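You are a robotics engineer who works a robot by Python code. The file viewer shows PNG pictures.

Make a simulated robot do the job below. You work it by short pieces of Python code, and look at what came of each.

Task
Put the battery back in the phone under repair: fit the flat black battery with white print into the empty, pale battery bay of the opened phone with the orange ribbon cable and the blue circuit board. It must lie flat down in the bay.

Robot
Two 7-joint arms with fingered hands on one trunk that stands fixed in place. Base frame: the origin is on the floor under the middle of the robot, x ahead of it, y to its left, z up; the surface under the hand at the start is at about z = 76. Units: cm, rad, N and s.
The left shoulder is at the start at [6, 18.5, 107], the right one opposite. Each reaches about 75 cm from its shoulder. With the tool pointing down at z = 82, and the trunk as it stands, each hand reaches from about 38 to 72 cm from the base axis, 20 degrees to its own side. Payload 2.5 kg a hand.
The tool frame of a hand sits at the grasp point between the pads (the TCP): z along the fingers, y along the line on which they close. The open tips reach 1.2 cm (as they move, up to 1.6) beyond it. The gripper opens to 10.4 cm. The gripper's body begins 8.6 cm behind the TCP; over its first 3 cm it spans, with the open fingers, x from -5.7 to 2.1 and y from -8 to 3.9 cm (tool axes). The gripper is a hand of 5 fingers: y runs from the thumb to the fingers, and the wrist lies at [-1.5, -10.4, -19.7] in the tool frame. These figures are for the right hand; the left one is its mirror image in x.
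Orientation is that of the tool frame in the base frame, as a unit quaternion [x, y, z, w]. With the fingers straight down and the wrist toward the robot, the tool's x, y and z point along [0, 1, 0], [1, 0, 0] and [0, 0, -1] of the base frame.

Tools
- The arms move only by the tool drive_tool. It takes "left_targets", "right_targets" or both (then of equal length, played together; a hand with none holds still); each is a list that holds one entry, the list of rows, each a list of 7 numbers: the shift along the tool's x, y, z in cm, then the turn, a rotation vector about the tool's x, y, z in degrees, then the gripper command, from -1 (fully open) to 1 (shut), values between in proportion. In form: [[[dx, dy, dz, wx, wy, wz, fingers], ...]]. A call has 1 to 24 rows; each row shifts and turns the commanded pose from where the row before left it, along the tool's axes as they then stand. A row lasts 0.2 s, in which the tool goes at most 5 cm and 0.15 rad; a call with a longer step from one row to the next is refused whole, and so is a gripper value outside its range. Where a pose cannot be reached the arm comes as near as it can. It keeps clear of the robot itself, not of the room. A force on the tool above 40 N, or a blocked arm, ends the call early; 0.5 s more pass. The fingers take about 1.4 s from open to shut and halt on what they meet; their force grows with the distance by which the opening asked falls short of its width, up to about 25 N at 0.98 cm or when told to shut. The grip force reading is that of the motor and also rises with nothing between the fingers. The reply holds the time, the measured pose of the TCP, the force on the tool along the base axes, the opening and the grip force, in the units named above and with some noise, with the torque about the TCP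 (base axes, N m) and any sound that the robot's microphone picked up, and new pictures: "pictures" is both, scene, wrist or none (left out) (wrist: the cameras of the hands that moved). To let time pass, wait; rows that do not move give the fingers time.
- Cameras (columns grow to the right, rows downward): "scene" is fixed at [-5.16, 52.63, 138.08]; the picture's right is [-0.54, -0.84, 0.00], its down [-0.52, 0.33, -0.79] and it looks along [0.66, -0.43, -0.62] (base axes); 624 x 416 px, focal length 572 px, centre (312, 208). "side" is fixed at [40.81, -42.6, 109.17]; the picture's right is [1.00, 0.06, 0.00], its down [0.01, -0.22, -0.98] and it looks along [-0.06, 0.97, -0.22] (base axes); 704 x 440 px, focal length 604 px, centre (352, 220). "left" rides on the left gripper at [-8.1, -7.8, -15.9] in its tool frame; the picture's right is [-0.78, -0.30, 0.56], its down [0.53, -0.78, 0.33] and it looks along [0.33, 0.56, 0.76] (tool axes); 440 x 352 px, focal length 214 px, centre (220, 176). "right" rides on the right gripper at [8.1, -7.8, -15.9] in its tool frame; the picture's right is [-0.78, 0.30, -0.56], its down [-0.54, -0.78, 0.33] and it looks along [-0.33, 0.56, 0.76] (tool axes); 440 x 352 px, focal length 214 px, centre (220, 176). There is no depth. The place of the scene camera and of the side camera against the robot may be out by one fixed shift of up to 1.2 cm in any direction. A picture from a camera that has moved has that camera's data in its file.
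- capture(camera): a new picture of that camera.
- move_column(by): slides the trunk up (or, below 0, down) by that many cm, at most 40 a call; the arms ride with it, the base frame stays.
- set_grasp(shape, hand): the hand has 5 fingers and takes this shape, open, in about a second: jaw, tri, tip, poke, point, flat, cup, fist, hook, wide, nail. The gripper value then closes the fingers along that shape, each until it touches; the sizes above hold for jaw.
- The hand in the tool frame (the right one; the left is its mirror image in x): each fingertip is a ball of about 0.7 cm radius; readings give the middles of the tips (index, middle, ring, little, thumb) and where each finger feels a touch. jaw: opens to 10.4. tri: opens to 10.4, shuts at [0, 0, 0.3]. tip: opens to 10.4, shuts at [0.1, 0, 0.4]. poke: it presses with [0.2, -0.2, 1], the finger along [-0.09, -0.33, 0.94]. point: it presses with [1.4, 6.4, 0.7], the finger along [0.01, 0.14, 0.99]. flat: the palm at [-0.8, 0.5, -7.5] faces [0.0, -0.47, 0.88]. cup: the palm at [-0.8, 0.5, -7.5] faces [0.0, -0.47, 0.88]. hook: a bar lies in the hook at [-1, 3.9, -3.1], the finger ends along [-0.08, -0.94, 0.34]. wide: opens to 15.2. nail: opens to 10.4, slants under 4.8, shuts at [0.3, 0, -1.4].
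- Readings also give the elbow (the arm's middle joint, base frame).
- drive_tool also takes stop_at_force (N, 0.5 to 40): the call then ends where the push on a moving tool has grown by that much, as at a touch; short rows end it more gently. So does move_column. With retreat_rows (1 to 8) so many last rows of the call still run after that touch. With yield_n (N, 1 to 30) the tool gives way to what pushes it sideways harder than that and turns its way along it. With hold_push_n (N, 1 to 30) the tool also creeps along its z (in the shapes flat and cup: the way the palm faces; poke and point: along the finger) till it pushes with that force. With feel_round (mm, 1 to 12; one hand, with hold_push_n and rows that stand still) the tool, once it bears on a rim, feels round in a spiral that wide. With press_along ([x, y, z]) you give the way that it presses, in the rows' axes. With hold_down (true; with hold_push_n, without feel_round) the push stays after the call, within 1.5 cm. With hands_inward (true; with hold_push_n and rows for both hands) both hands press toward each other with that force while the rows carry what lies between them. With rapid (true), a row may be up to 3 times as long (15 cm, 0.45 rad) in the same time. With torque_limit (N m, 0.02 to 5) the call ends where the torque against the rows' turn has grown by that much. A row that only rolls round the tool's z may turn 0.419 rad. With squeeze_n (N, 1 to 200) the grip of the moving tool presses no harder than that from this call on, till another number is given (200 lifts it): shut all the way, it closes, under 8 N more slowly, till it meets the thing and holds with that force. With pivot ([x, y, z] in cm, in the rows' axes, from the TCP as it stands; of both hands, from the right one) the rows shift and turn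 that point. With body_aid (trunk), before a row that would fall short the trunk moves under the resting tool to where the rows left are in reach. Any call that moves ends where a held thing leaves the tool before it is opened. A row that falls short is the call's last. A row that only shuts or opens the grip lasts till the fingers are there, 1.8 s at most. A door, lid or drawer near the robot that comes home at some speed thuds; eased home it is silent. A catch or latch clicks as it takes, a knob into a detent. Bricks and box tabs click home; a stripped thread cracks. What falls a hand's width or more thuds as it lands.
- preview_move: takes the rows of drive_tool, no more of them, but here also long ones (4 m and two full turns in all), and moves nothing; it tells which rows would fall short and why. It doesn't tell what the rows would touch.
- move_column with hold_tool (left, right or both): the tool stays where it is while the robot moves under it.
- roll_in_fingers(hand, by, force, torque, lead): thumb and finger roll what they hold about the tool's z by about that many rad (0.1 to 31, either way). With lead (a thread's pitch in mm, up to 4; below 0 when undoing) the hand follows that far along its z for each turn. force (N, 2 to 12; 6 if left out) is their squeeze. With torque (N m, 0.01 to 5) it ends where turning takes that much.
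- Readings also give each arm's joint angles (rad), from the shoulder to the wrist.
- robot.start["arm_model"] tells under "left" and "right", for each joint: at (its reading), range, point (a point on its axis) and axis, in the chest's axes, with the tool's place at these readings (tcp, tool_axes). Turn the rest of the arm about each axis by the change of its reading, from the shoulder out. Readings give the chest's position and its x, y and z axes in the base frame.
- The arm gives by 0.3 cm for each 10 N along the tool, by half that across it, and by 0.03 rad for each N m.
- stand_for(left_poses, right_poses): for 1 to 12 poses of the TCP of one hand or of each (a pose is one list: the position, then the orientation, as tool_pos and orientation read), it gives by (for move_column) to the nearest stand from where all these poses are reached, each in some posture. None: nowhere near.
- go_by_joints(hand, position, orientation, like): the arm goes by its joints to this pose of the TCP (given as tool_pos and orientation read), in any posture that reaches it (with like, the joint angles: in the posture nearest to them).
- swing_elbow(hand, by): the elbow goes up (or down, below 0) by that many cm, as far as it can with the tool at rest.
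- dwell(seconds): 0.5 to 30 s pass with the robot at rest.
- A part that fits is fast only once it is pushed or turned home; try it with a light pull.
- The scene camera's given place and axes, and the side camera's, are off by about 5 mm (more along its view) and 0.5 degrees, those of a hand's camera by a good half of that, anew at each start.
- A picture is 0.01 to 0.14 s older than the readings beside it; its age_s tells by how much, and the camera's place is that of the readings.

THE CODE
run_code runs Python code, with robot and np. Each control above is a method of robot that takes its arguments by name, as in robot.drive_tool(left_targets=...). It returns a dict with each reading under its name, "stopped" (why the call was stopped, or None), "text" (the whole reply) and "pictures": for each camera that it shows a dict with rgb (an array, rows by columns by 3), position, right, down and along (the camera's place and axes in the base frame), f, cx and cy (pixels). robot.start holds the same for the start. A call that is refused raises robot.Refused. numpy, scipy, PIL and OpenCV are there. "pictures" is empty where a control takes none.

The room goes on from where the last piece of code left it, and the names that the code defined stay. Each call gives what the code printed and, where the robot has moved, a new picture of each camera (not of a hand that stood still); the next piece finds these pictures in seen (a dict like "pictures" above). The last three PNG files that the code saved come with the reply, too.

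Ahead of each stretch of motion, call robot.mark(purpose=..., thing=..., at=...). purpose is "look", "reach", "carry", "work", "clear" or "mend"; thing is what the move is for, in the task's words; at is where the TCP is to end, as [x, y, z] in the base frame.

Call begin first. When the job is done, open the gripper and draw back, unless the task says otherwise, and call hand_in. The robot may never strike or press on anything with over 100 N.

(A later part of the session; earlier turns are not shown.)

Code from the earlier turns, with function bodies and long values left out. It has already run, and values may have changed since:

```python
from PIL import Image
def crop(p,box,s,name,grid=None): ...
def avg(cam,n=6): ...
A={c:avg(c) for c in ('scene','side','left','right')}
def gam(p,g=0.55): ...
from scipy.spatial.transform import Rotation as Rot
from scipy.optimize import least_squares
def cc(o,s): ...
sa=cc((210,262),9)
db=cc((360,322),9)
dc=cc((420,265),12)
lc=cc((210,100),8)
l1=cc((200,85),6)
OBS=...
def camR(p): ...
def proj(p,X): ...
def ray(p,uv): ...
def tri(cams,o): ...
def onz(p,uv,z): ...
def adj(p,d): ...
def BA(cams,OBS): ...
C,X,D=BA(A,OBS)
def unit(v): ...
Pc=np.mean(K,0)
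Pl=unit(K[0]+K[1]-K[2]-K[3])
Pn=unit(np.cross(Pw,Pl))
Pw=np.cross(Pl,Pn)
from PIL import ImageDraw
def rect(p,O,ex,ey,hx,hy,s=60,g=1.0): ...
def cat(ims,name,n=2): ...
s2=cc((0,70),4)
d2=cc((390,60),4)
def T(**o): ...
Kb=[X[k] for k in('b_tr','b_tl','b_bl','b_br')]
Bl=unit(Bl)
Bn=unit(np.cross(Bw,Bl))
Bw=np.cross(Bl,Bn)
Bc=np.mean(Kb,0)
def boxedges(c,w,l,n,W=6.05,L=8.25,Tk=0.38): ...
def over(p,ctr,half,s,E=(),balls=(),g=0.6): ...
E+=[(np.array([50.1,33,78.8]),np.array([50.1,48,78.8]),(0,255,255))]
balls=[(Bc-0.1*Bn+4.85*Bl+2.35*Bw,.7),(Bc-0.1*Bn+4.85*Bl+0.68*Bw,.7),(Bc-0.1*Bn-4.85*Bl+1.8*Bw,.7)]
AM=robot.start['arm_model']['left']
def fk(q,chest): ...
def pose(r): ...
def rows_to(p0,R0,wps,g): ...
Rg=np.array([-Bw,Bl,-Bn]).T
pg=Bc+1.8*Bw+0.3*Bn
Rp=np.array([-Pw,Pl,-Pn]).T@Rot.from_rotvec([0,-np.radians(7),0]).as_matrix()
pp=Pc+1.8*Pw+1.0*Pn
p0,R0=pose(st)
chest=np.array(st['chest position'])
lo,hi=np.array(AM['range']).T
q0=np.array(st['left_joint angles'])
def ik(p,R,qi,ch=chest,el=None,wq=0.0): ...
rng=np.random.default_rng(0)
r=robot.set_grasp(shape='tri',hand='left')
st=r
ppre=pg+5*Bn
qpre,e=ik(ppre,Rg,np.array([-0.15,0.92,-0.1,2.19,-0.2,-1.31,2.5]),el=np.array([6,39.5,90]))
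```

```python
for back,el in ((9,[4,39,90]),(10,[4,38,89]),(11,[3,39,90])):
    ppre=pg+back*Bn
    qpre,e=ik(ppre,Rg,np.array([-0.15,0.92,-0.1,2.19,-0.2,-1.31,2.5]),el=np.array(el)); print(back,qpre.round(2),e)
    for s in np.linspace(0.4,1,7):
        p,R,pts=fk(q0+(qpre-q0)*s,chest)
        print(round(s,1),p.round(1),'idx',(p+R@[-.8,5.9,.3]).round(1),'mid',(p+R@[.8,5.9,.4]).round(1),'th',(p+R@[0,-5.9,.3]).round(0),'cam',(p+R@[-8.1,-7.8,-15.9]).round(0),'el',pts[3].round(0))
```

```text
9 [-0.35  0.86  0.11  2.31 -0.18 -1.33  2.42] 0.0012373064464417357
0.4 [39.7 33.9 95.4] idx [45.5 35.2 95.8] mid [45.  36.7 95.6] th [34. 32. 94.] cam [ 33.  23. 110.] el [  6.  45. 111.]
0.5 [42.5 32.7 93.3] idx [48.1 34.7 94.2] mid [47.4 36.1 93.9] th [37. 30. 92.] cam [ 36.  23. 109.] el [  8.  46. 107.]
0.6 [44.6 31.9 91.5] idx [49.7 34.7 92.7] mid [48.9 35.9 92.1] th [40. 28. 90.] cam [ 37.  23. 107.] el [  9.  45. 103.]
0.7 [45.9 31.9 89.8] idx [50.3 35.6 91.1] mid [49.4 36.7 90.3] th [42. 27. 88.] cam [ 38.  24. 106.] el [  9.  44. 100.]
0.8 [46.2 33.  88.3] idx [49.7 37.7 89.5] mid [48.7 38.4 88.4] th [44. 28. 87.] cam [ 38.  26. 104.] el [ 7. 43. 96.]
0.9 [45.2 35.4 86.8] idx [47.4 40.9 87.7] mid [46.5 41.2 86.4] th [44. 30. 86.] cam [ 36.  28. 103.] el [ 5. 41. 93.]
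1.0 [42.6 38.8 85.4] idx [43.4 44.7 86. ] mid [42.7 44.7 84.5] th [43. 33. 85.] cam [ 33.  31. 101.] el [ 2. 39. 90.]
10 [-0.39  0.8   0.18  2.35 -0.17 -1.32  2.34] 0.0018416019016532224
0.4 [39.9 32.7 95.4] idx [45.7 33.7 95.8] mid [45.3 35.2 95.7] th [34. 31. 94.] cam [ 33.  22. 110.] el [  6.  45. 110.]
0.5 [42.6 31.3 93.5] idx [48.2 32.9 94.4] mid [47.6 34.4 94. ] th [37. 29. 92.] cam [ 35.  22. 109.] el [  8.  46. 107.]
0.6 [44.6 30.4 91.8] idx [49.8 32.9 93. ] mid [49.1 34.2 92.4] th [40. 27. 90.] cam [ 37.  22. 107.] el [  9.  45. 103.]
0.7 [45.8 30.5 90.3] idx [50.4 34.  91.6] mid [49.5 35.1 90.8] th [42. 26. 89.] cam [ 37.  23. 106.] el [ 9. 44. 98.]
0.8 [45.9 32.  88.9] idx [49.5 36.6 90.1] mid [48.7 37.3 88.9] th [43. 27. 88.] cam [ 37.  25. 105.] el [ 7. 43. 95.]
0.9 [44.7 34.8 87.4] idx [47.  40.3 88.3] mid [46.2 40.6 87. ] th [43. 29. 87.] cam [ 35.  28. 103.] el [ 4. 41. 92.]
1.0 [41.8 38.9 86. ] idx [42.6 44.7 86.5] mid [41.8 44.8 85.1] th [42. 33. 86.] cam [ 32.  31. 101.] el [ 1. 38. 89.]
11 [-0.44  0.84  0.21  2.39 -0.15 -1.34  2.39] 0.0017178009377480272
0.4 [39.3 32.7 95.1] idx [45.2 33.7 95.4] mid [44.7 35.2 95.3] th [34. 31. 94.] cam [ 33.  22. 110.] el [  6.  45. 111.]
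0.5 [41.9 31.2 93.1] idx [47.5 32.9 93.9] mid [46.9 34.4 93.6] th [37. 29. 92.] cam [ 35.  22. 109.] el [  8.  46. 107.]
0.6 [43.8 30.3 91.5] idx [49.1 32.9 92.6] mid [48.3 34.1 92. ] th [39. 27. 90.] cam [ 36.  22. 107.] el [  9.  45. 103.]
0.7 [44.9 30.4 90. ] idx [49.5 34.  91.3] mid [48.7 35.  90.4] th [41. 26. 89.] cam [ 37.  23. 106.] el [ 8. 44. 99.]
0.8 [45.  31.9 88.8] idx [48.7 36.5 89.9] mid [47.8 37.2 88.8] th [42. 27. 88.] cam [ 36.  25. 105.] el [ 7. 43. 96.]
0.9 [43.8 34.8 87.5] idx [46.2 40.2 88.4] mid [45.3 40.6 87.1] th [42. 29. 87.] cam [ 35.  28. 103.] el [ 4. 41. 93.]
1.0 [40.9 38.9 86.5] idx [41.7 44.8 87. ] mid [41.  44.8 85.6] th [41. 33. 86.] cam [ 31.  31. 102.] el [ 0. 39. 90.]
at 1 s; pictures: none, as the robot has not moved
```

```python
from scipy.spatial.transform import Slerp
def interp(pa,Ra,pb,Rb,n,ctrl=None,ease=True):
    sl=Slerp([0,1],Rot.from_matrix([Ra,Rb])); out=[]
    w=np.ones(n)
    if ease and n>=6: w[0]=w[-1]=0.45; w[1]=w[-2]=0.85
    S=np.cumsum(w)/w.sum()
    for s in np.clip(S,0,1):
        p=pa+(pb-pa)*s if ctrl is None else (1-s)**2*pa+2*s*(1-s)*np.array(ctrl)+s*s*pb
        out.append((p,sl(s).as_matrix()))
    return out
p0,R0=pose(st)
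print(np.degrees(Rot.from_matrix(R0.T@Rg).magnitude()))
for back,ctrl in ((4,None),(4,[40,37,90]),(4,[32,38,88]),(2,[38,38,88])):
    W=interp(p0,R0,pg+back*Bn,Rg,18,ctrl)
    r=robot.preview_move(left_targets=[rows_to(p0,R0,W,-1)]); print(back,ctrl,r['text'])
print(r.keys())
```

```text
102.63714340507487
4 None every row is in reach
left fingertips at the last pose, as now bent (base frame): [[47.6, 44.4, 83.6], [46.8, 44.6, 82.1], [41.2, 38.0, 83.6], [40.1, 37.9, 82.9], [46.8, 32.8, 83.0]]
4 [40, 37, 90] every row is in reach
left fingertips at the last pose, as now bent (base frame): [[47.6, 44.4, 83.6], [46.8, 44.6, 82.1], [41.2, 38.0, 83.6], [40.1, 37.9, 82.9], [46.8, 32.8, 83.0]]
4 [32, 38, 88] left hand would fall short: row 16 (row 16: joint 7 at its end (1 is at the shoulder); short by 0.8 cm and 0.052 rad; another posture of the arm reaches the last pose; with body_aid the robot looks for a place from which the rows are in reach)
left fingertips at the last pose, as now bent (base frame): [[47.6, 44.5, 83.6], [46.8, 44.6, 82.1], [41.2, 38.0, 83.6], [40.1, 37.9, 82.9], [46.8, 32.8, 83.0]]
2 [38, 38, 88] every row is in reach
left fingertips at the last pose, as now bent (base frame): [[49.3, 44.4, 82.6], [48.5, 44.5, 81.1], [42.9, 37.9, 82.5], [41.8, 37.9, 81.9], [48.5, 32.7, 81.9]]
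dict_keys(['stopped', 'text', 'every row is in reach', 'left fingertips at the last pose, as now bent (base frame)', 'pictures'])
at 1 s; pictures: scene, side
```

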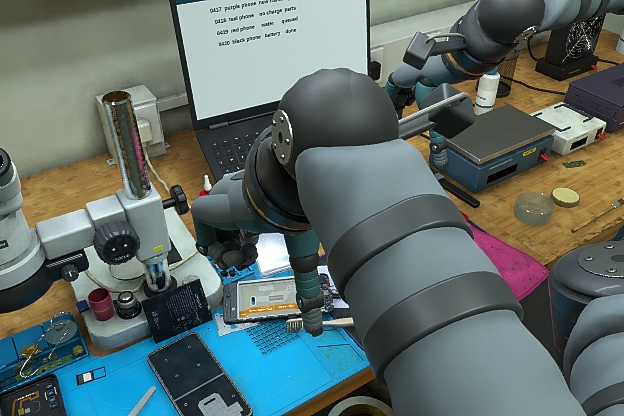

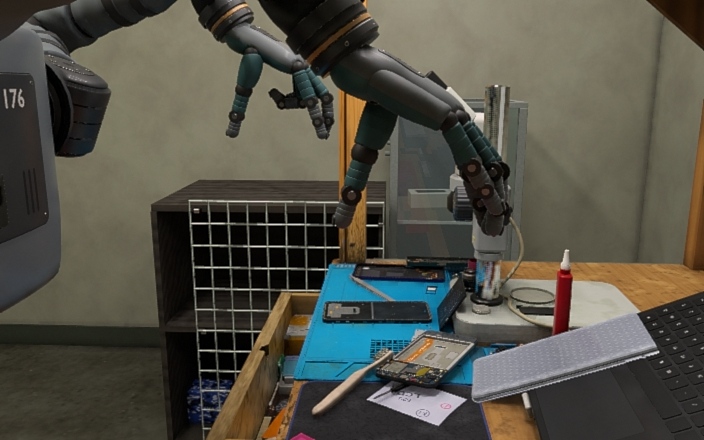

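```python
pg=Bc+1.55*Bw+0.35*Bn
W=interp(p0,R0,pg+3.5*Bn,Rg,18)
rows=rows_to(p0,R0,W,np.linspace(-1,-0.8,18))
print(robot.preview_move(left_targets=[rows])['text'])
robot.mark(purpose='reach',thing='battery',at=[float(x) for x in pg])
r=robot.drive_tool(left_targets=[rows]); st=r; print(r['text'])
cmd=(W[-1][0].copy(),W[-1][1].copy())
p,R=pose(st); print(p-cmd[0],np.degrees(Rot.from_matrix(cmd[1].T@R).as_rotvec()))
```

```text
every row is in reach
left fingertips at the last pose, as now bent (base frame): [[47.8, 44.4, 83.2], [47.0, 44.6, 81.7], [41.5, 38.0, 83.1], [40.4, 37.9, 82.5], [47.1, 32.8, 82.5]]
t: 6.2
left_tool_pos: [46.95, 38.81, 82.54]
left_orientation: [0.011, 0.873, -0.005, 0.488]
left_force: [0.0, 0.6, 0.4]
left_moment: [0.01, 0.01, -0.01]
left_width: 9.2
left_finger_force: 0.1
left_shape: tri
left_fingertips: [[-0.76, 5.35, 0.42], [0.98, 5.39, 0.41], [2.54, -0.78, -5.53], [3.64, -0.8, -6.19], [0.05, -5.37, 0.27]]
left_joint angles: [0.41, 1.314, -0.93, 2.112, -0.091, -1.372, 3.016]
left_elbow: [10.36, 44.33, 100.04]
right_tool_pos: [42.93, 5.63, 98.5]
right_orientation: [0.708, 0.706, -0.001, -0.001]
right_force: [0.3, 0.1, -0.6]
right_moment: [0.0, -0.03, 0.01]
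right_width: 10.36
right_finger_force: 0.0
right_shape: jaw
right_fingertips: [[0.64, 5.82, 0.27], [-1.06, 5.88, 0.37], [-2.85, 5.88, -0.03], [-4.3, 5.67, -1.9], [0.0, -5.87, 0.12]]
right_joint angles: [1.962, 0.192, -1.557, 1.784, -1.824, 1.588, -1.553]
right_elbow: [30.66, -21.68, 117.33]
left joints allow a turn about the tool's z of: [2.443, -1.745]
trunk travel left (down, up): [-62.5, 22.5]
chest position: [0.35, 0.06, 107.12]
chest axes: [[1.0, 0.0001, -0.0032], [-0.0001, 1.0, -0.0019], [0.0032, 0.0019, 1.0]]
[-0.18247997  0.08210333  0.17724914] [-0.0552817   0.02734261  0.10087533]
at 6 s; pictures: scene, left, side
```

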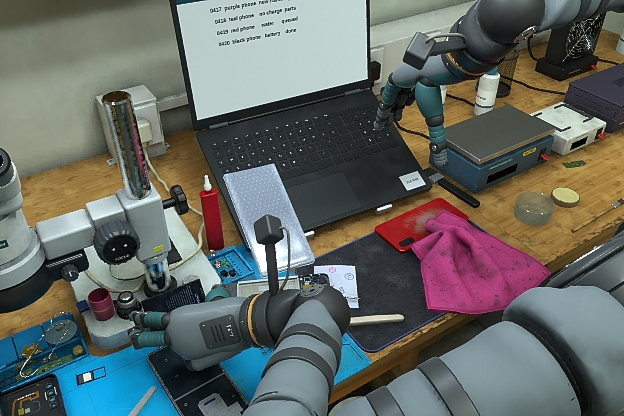

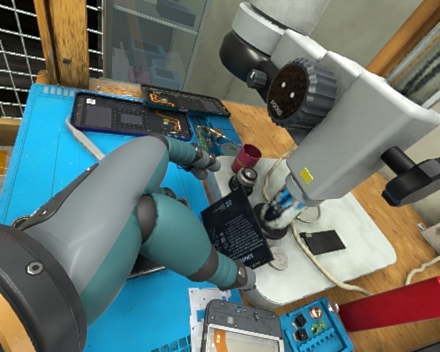

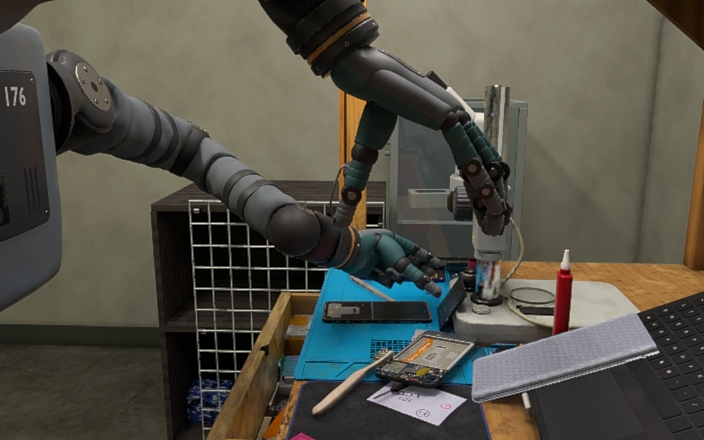

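```python
def withcal(p,c):
    q=dict(p)
    for k in('position','right','down','along'): q[k]=C[c][k]
    return q
def snap(n=5,cams=('scene','side','left')):
    S={c:avg(c,n) for c in cams}
    for c in S:
        if c in('scene','side'): S[c]=withcal(S[c],c)
    return S
r=robot.capture(camera='left'); print(r.keys()); print(r['text'])
S1=snap()
p,R=pose(st)
tips=[p+R@np.array(t) for t in np.array(st['left_fingertips'])[[0,1,4]]]
E=boxedges(Bc,Bw,Bl,Bn,Tk=.33)+[(np.array([50.05,33,78.7]),np.array([50.05,48,78.7]),(0,255,255))]
cat([over(S1[k],Bc+2*Bn+1.5*Bw,8,750,E,[(t,.7) for t in tips]) for k in('scene','side','left')],'a.png')
crop(gam(S1['left'],.7),(160,130,360,352),5,'b.png',10)
print(S1['left']['position'],p+R@[-8.1,-7.8,-15.9])
```

```text
dict_keys(['stopped', 'text', 'taken', 'pictures'])
taken
[37.57 30.89 97.68] [37.46379062 31.20566442 97.75334651]
at 6 s; pictures: a.png, b.png
```

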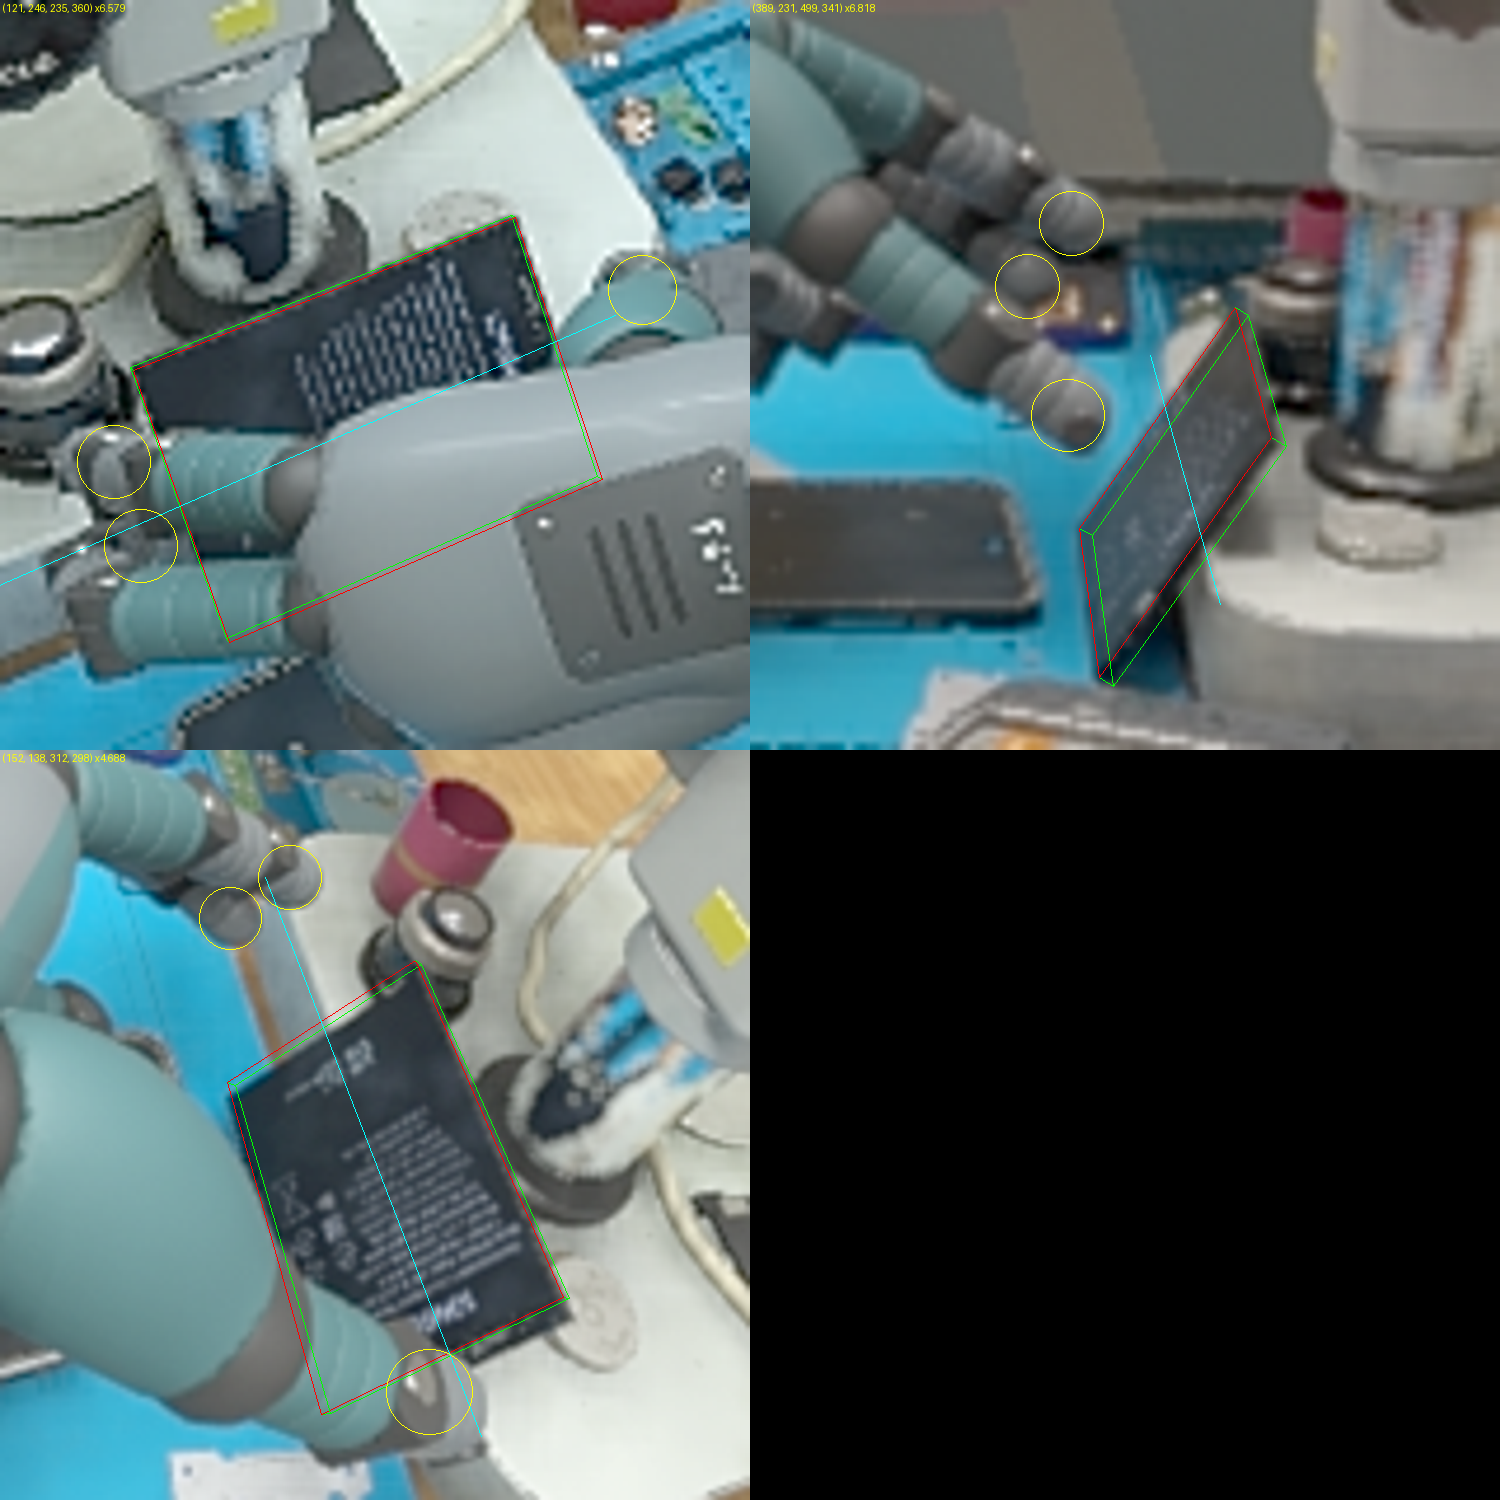

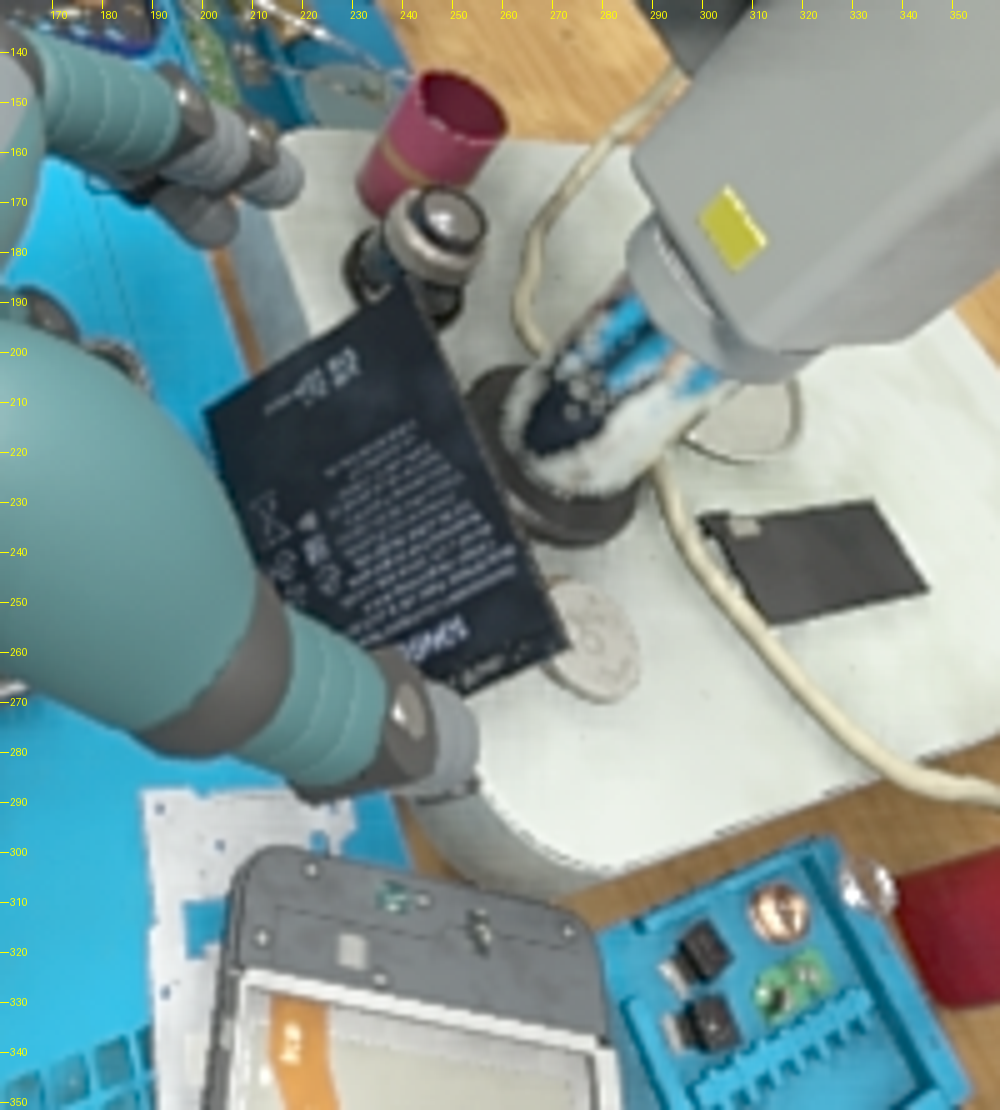

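```python
r=robot.dwell(seconds=0.5); st=r
for k in('left_tool_pos','left_orientation','left_fingertips','left_joint angles','left_force','chest position'): print(k,r[k])
S1=snap()
p,R=pose(st); print('err',p-cmd[0],np.degrees(Rot.from_matrix(cmd[1].T@R).as_rotvec()))
cam=S1['left']; print(R.T@(cam['position']-p)); print((camR(cam)@R).round(4))
p_,R_=pose(robot.start); print(R_.T@(A['left']['position']-p_)); print((camR(A['left'])@R_).round(4))
crop(gam(S1['left'],.7),(160,130,360,352),5,'b.png',10)
```

```text
left_tool_pos [46.99, 38.52, 82.61]
left_orientation [0.011, 0.873, -0.004, 0.488]
left_fingertips [[-0.76, 5.35, 0.42], [0.98, 5.39, 0.41], [2.54, -0.78, -5.53], [3.64, -0.8, -6.19], [0.05, -5.37, 0.27]]
left_joint angles [0.41, 1.312, -0.93, 2.114, -0.091, -1.375, 3.014]
left_force [-0.4, 0.7, -0.3]
chest position [0.35, 0.06, 107.12]
err [-0.14247997 -0.20789667  0.24724914] [-0.15526646  0.02854154  0.1567961 ]
[ -8.14986068  -7.73968489 -15.93334393]
[[-0.7766 -0.2964  0.556 ]
 [ 0.5346 -0.7769  0.3328]
 [ 0.3334  0.5555  0.7617]]
[ -8.08  -7.88 -16.08]
[[-0.7757 -0.2956  0.5574]
 [ 0.5343 -0.7777  0.3311]
 [ 0.3357  0.5547  0.7613]]
at 7 s; pictures: scene, side, b.png
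```

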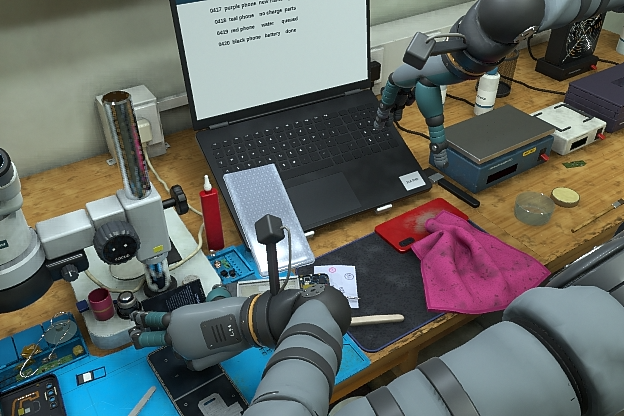

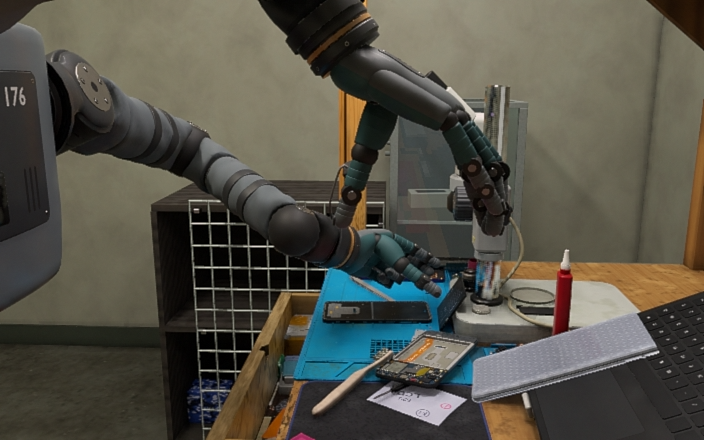

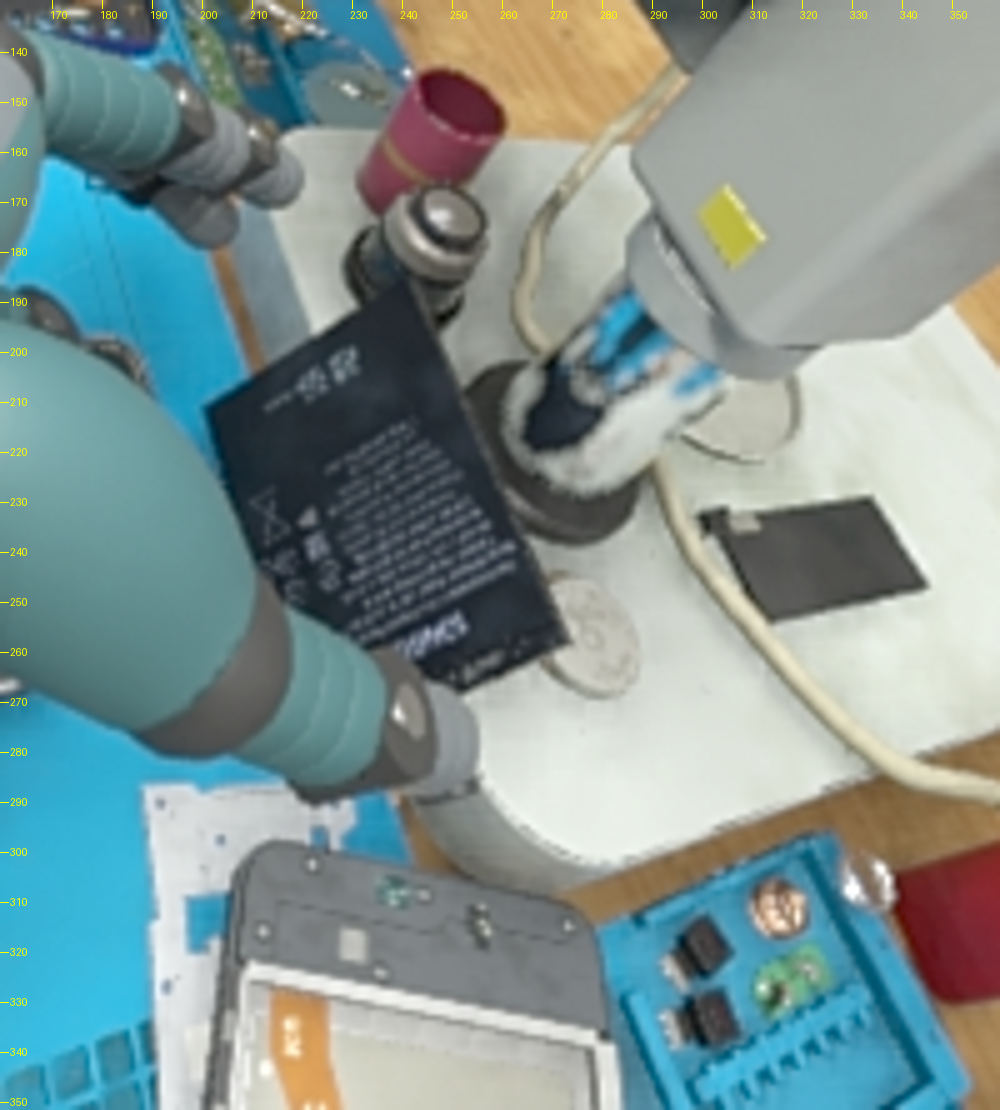

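```python
lb=cc((160,130),5)
OBS.pop('pap3',None)
for n,uv in dict(b_tl=(408,279),b_tr=(571,643),b_bl=(204,409),c_dn=(240,963),c_df=(615,1046),plate=(143,786),blk1=(703,945),blk2=(712,1017),cop=(780,908)).items(): OBS[n]['left1']=lb(*uv)
OBS['label']=dict(scene=s2(632,715),side=d2(335,716),left=l1(72,250),left1=lb(732,226))
OBS['sq']=dict(scene=sa(211,420),left=lc(481,373),side=db(708,119),left1=lb(353,944))
OBS['lens']=dict(scene=s2(506,903),left1=lb(448,214),side=dc(600,78))
p1,R1=pose(st)
tips1=[p1+R1@np.array(t) for t in np.array(st['left_fingertips'])[[0,1,4]]]
cat([over(S1['side'],tips1[2]+[0,0,1],3,700,(),[(t,.7) for t in tips1]),over(S1['left'],tips1[0],2.5,700,(),[(t,.7) for t in tips1]),over(S1['left'],tips1[2],2.5,700,(),[(t,.7) for t in tips1]),over(S1['scene'],tips1[0],3,700,(),[(t,.7) for t in tips1])],'a.png')
```

```text
at 7 s; pictures: a.png
```

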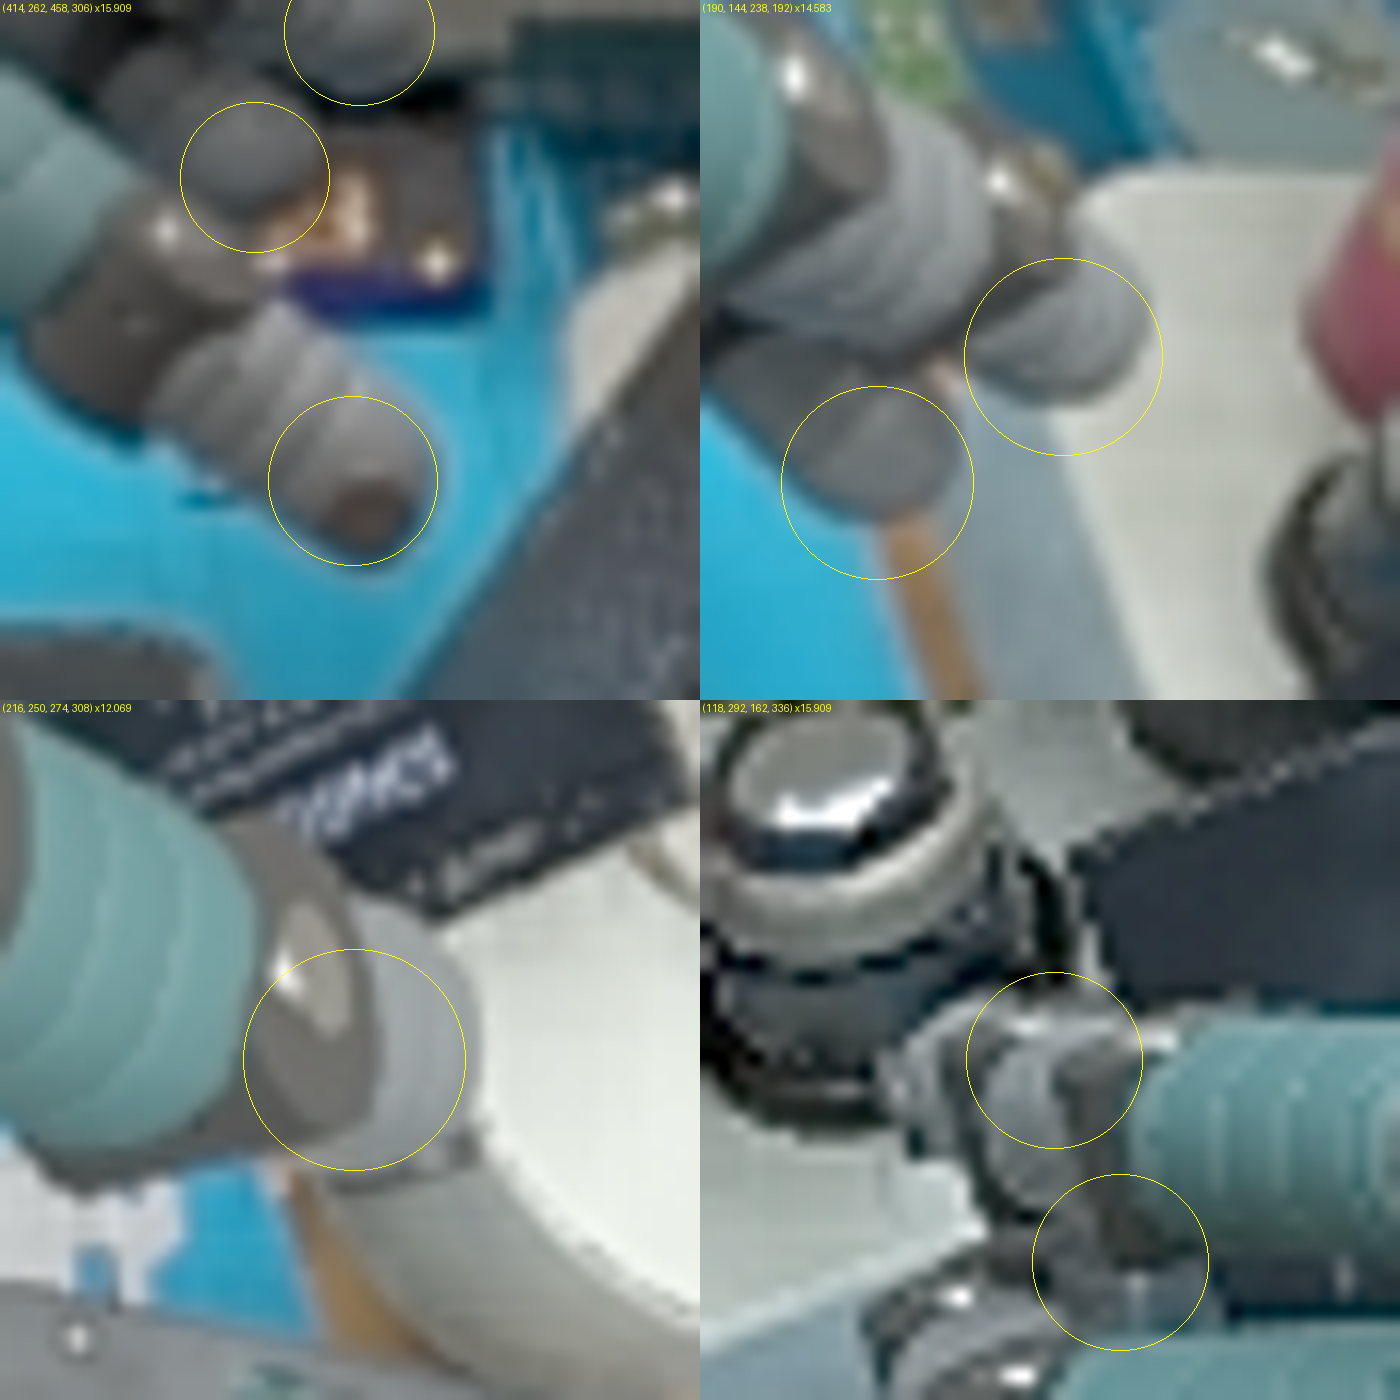

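```python
CAM=dict(A); CAM['left1']=S1['left']
def adjc(p,d):
    # d in camera axes
    Rm=camR(p); return adj(p,np.r_[Rm.T@d[:3],Rm.T@d[3:]])
def BA2(cams,OBS,known=()):
    names=list(cams); pts=list(OBS); nc=len(names)
    X0=np.array([tri(cams,OBS[n]) for n in pts])
    def mk(x):
        H=x[:6];D=x[6:6+6*nc].reshape(-1,6)
        return {k:adj(adjc(cams[k],H) if k.startswith('left') else cams[k],D[i]) for i,k in enumerate(names)},H,D,x[6+6*nc:].reshape(-1,3)
    def f(x):
        Cc,H,D,X=mk(x); r=list(H[:3]/0.3)+list(H[3:]/np.radians(.3))
        for i,k in enumerate(names):
            sp,sr=(0.8,.5) if k in('scene','side') else (0.3,.3) if k.startswith('right') else (0.07,.12)
            r+=list(D[i,:3]/sp)+list(D[i,3:]/np.radians(sr))
        for j,n in enumerate(pts):
            for k,uv in OBS[n].items(): r+=list((proj(Cc[k],X[j])-uv)/0.5)
        for k,x3,uv,sg in known: r+=list((proj(Cc[k],x3)-uv)/sg)
        return np.array(r)
    s=least_squares(f,np.r_[np.zeros(6+6*nc),X0.ravel()],loss='soft_l1',f_scale=2)
    Cc,H,D,X=mk(s.x); return Cc,dict(zip(pts,X)),H,D
known=[('side',tips1[2],(414+345/15.909,262+475/15.909),1.0)]
C2,X2,H,D=BA2(CAM,OBS,known)
print(H[:3].round(2),np.degrees(H[3:]).round(2)); print(list(CAM)); print(D[:,:3].round(2),np.degrees(D[:,3:]).round(2))
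for n,o in OBS.items(): print(n,X2[n].round(2),{k:(proj(C2[k],X2[n])-uv).round(1).tolist() for k,uv in o.items()})
Sx=dict(S1); Sx['left']=C2['left1']
for c in('scene','side'): Sx[c]=dict(C2[c],rgb=S1[c]['rgb'])
cat([over(Sx['side'],tips1[2]+[0,0,1],3,600,(),[(t,.7) for t in tips1]),over(Sx['left'],tips1[0],2.5,600,(),[(t,.7) for t in tips1]),over(Sx['left'],tips1[2],2.5,600,(),[(t,.7) for t in tips1]),over(Sx['scene'],tips1[0],3,600,(),[(t,.7) for t in tips1])],'a.png')
```

```text
[0.05 0.05 0.25] [-0.08  0.15  0.09]
['scene', 'side', 'left', 'right', 'left1']
[[ 0.37 -0.97 -0.72]
 [ 0.11 -0.19  0.04]
 [-0.02 -0.01 -0.  ]
 [ 0.07 -0.08  0.18]
 [-0.    0.02 -0.02]] [[ 0.   -0.46 -0.12]
 [-0.03  0.07  0.08]
 [-0.04  0.04 -0.  ]
 [ 0.02 -0.1  -0.2 ]
 [ 0.02  0.03  0.  ]]
oval [47.53 28.16 76.98] {'scene': [0.0, 0.1], 'side': [0.0, -0.1], 'left': [0.1, 0.0], 'right': [0.1, -0.1]}
rect [46.13 25.17 77.1 ] {'scene': [0.1, 0.0], 'side': [0.2, -0.1], 'left': [-0.0, 0.3], 'right': [0.0, 0.1]}
patch [48.62 25.49 77.11] {'scene': [-0.4, -0.0], 'side': [-0.5, 0.0], 'right': [0.4, -0.1]}
red [43.71 18.09 77.62] {'scene': [0.2, -0.0], 'side': [0.0, -0.0], 'left': [0.0, 0.2], 'right': [0.0, -0.2]}
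chip [42.73 18.85 77.59] {'scene': [0.1, 0.1], 'side': [0.2, -0.1], 'left': [0.2, 0.0], 'right': [-0.2, -0.0]}
gold [41.74 18.65 77.66] {'scene': [-0.1, 0.1], 'side': [0.1, -0.1], 'left': [0.2, 0.1], 'right': [0.1, 0.0]}
c_df [51.72 28.41 77.46] {'scene': [0.4, 0.0], 'side': [0.2, -0.1], 'left': [0.5, 0.2], 'right': [-0.1, -0.3], 'left1': [-0.1, -0.1]}
c_dn [45.53 31.65 77.03] {'scene': [-0.1, 0.2], 'side': [-0.7, 0.1], 'left': [0.1, 0.2], 'left1': [0.6, -0.0]}
c_bf [47.69 20.45 77.71] {'side': [0.0, -0.1], 'left': [-0.2, 0.1], 'right': [0.1, 0.2]}
c_bn [41.52 23.67 77.27] {'side': [-0.2, 0.2], 'left': [-0.4, -0.6], 'right': [-0.1, 0.1]}
pap1 [38.71 15.88 76.3 ] {'side': [0.1, 0.0], 'left': [-0.1, -0.2], 'right': [-0.1, 0.3]}
pap2 [49.44 16.52 76.34] {'side': [0.0, 0.0], 'left': [0.2, -0.0], 'right': [-0.1, -0.1]}
pink [47.01 14.77 76.44] {'side': [-0.0, 0.0], 'left': [0.0, -0.1], 'right': [-0.1, -0.0]}
plate [44.71 34.86 76.43] {'scene': [-0.2, -0.1], 'left': [0.1, -0.1], 'side': [-0.2, 0.1], 'left1': [0.0, 0.0]}
b_tr [51.17 34.25 81.65] {'scene': [-0.2, -0.1], 'side': [0.0, -0.1], 'left': [-0.0, -0.6], 'left1': [-0.3, 0.1]}
b_tl [51.34 42.43 81.72] {'scene': [0.5, 0.4], 'side': [0.2, 0.2], 'left': [-0.2, -0.8], 'left1': [-0.1, -0.5]}
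b_bl [48.19 42.54 76.55] {'scene': [0.1, -0.4], 'side': [0.0, 0.3], 'left': [-0.0, 0.7], 'left1': [-0.0, -0.2]}
b_br [47.96 34.38 76.55] {'scene': [-0.2, -0.3], 'side': [0.0, -0.0], 'left': [0.6, 0.5]}
blk1 [55.33 29.03 76.55] {'scene': [-0.1, 0.3], 'left': [-0.2, 0.1], 'right': [-0.1, -0.1], 'left1': [0.2, 0.2]}
blk2 [54.7  27.98 76.57] {'scene': [-0.2, -0.1], 'left': [-0.2, -0.3], 'right': [0.0, -0.0], 'left1': [-0.2, 0.2]}
cop [57.59 29.05 76.62] {'scene': [-0.1, -0.6], 'left': [-0.1, -0.1], 'right': [0.0, 0.2], 'left1': [-0.4, 0.0]}
label [52.52 38.48 88.31] {'scene': [0.4, -0.4], 'side': [0.1, 0.3], 'left': [-0.1, 0.4], 'left1': [-0.1, -0.2]}
sq [47.51 31.31 77.2 ] {'scene': [-0.1, 0.2], 'left': [0.1, 0.0], 'side': [0.0, -0.1], 'left1': [0.1, 0.1]}
lens [52.94 43.83 82.12] {'scene': [-0.1, 0.7], 'left1': [0.2, 0.4], 'side': [0.1, -0.8]}
at 7 s; pictures: a.png
```

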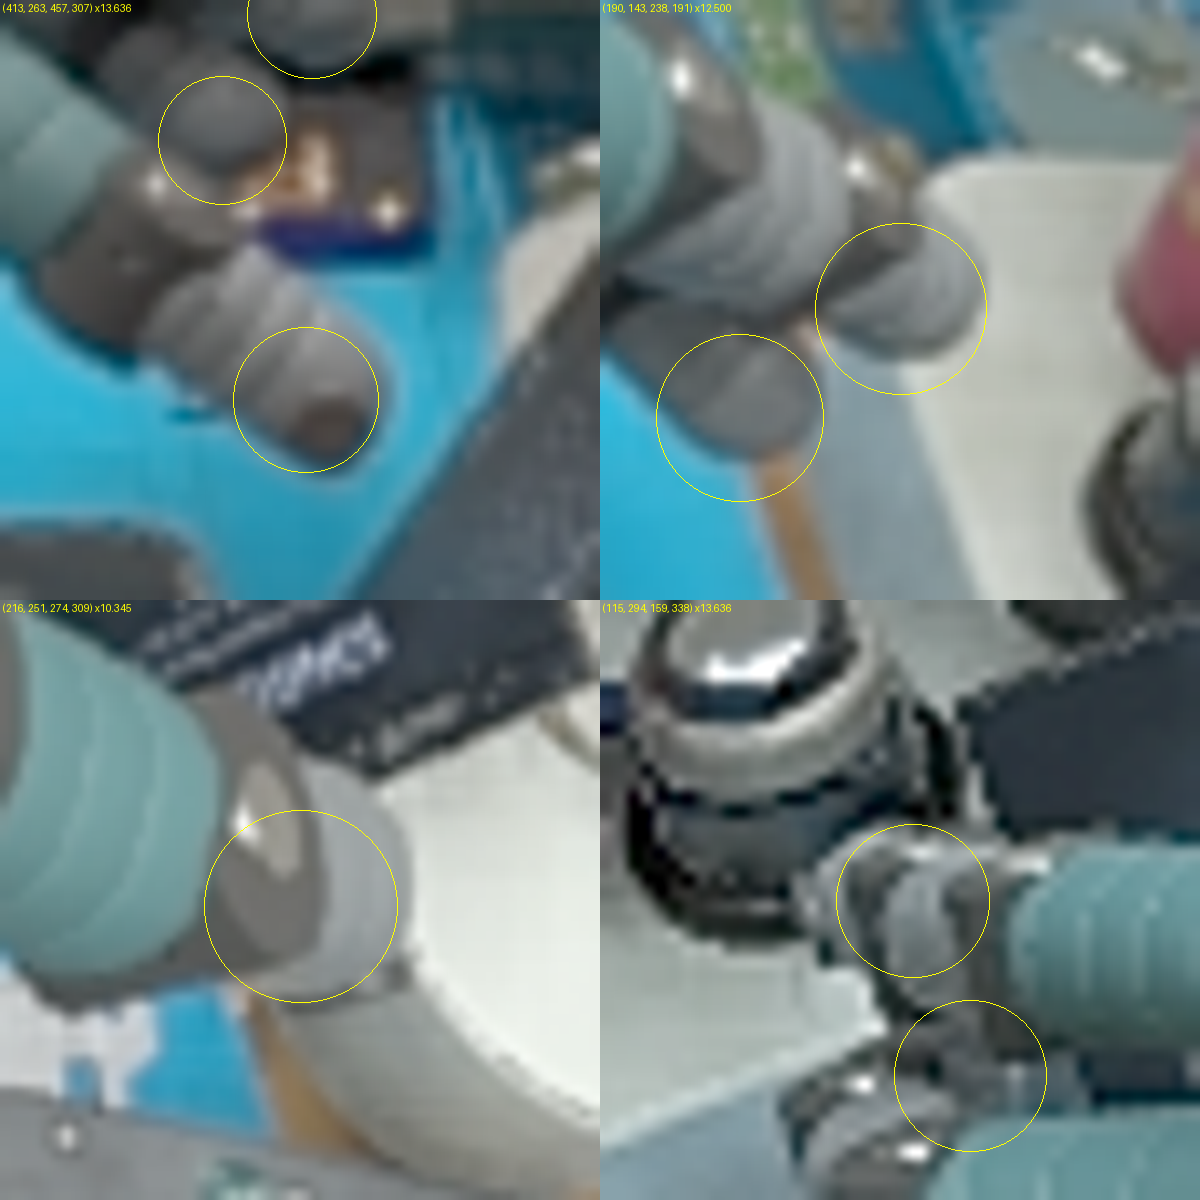

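```python
known=[('side',tips1[2],(414+345/15.909,262+475/15.909),1.0),('left1',tips1[0],(214.8,165.6),0.8),('left1',tips1[1],(201.5,173.6),0.8),('left1',tips1[2],(245.5,279.0),0.8)]
C2,X2,H,D=BA2(CAM,OBS,known)
print(H[:3].round(2),np.degrees(H[3:]).round(2)); print(list(CAM)); print(D[:,:3].round(2),np.degrees(D[:,3:]).round(2))
for k,x3,uv,sg in known: print(k,(proj(C2[k],x3)-uv).round(1))
for n,o in OBS.items(): print(n,X2[n].round(2),max(np.abs(proj(C2[k],X2[n])-uv).max() for k,uv in o.items()).round(1))
C=C2;X=X2
Kb=[X[k] for k in('b_tr','b_tl','b_bl','b_br')]
Bl=unit(Kb[1]+Kb[2]-Kb[0]-Kb[3]); Bl[2]=0; Bl=unit(Bl)
Bw=unit(Kb[0]+Kb[1]-Kb[2]-Kb[3]); Bn=unit(np.cross(Bw,Bl)); Bw=np.cross(Bl,Bn); Bc=np.mean(Kb,0)
print(Bc,Bw,Bl,Bn,np.degrees(np.arcsin(Bw[2])),[np.linalg.norm(Kb[i]-Kb[i-1]).round(2) for i in range(4)])
def circ(c,r,n=24): 
    q=[c+r*np.array([np.cos(a),np.sin(a),0]) for a in np.linspace(0,2*np.pi,n+1)]; return [(q[i],q[i+1],(255,0,255)) for i in range(n)]
L=X['lens']
E=boxedges(Bc,Bw,Bl,Bn,W=6.0,L=8.15,Tk=.33)+[(np.array([50.1,33,78.85]),np.array([50.1,48,78.85]),(0,255,255))]+circ(np.array([L[0],L[1],81.4]),1.15)+circ(np.array([L[0],L[1],79.1]),1.6)
balls=[(Bc-0.1*Bn+4.8*Bl+2.3*Bw,.7),(Bc-0.1*Bn+4.8*Bl+0.6*Bw,.7),(Bc-0.1*Bn-4.8*Bl+1.5*Bw,.7)]
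print([b[0].round(2) for b in balls])
cat([over(C[k],Bc+[1,2,1],6,700,E,balls) for k in('scene','side','left1','left')],'a.png')
```

```text
[-0.    0.18  0.31] [-0.04  0.28 -0.  ]
['scene', 'side', 'left', 'right', 'left1']
[[ 0.37 -1.02 -0.88]
 [ 0.06 -0.14  0.09]
 [-0.   -0.04 -0.01]
 [ 0.06 -0.13  0.13]
 [-0.02  0.   -0.05]] [[-0.08 -0.45 -0.09]
 [-0.15  0.1   0.04]
 [-0.1   0.02 -0.05]
 [-0.04 -0.07 -0.21]
 [-0.03  0.06  0.02]]
side [-0.1 -0.4]
left1 [-0.4  0.4]
left1 [-0.   1.3]
left1 [ 0.1 -0.2]
oval [47.5  28.07 76.9 ] 0.1
rect [46.1  25.08 77.03] 0.2
patch [48.6  25.41 77.04] 0.5
red [43.68 18.01 77.57] 0.3
chip [42.7  18.76 77.54] 0.2
gold [41.71 18.57 77.61] 0.1
c_df [51.69 28.33 77.37] 0.5
c_dn [45.5  31.56 76.94] 0.7
c_bf [47.66 20.37 77.65] 0.2
c_bn [41.49 23.58 77.2 ] 0.6
pap1 [38.68 15.79 76.26] 0.3
pap2 [49.4  16.43 76.29] 0.2
pink [46.97 14.68 76.4 ] 0.1
plate [44.7  34.76 76.34] 0.2
b_tr [51.14 34.16 81.55] 0.7
b_tl [51.32 42.34 81.6 ] 0.9
b_bl [48.17 42.43 76.44] 0.6
b_br [47.94 34.29 76.46] 0.6
blk1 [55.3  28.94 76.46] 0.3
blk2 [54.68 27.89 76.49] 0.3
cop [57.56 28.96 76.54] 0.6
label [52.5  38.4  88.18] 0.4
sq [47.49 31.21 77.11] 0.2
lens [52.92 43.73 81.99] 0.7
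[49.64148817 38.30362638 79.01190437] [ 0.52653814 -0.01300318  0.85005206] [0.02468808 0.9996952  0.        ] [-0.84979297  0.02098615  0.52669867] 58.21733235361051 [np.float64(6.01), np.float64(8.18), np.float64(6.05), np.float64(8.15)]
[array([51.06, 43.07, 80.91]), array([50.16, 43.09, 79.47]), array([50.4 , 33.48, 80.23])]
at 7 s; pictures: a.png
```

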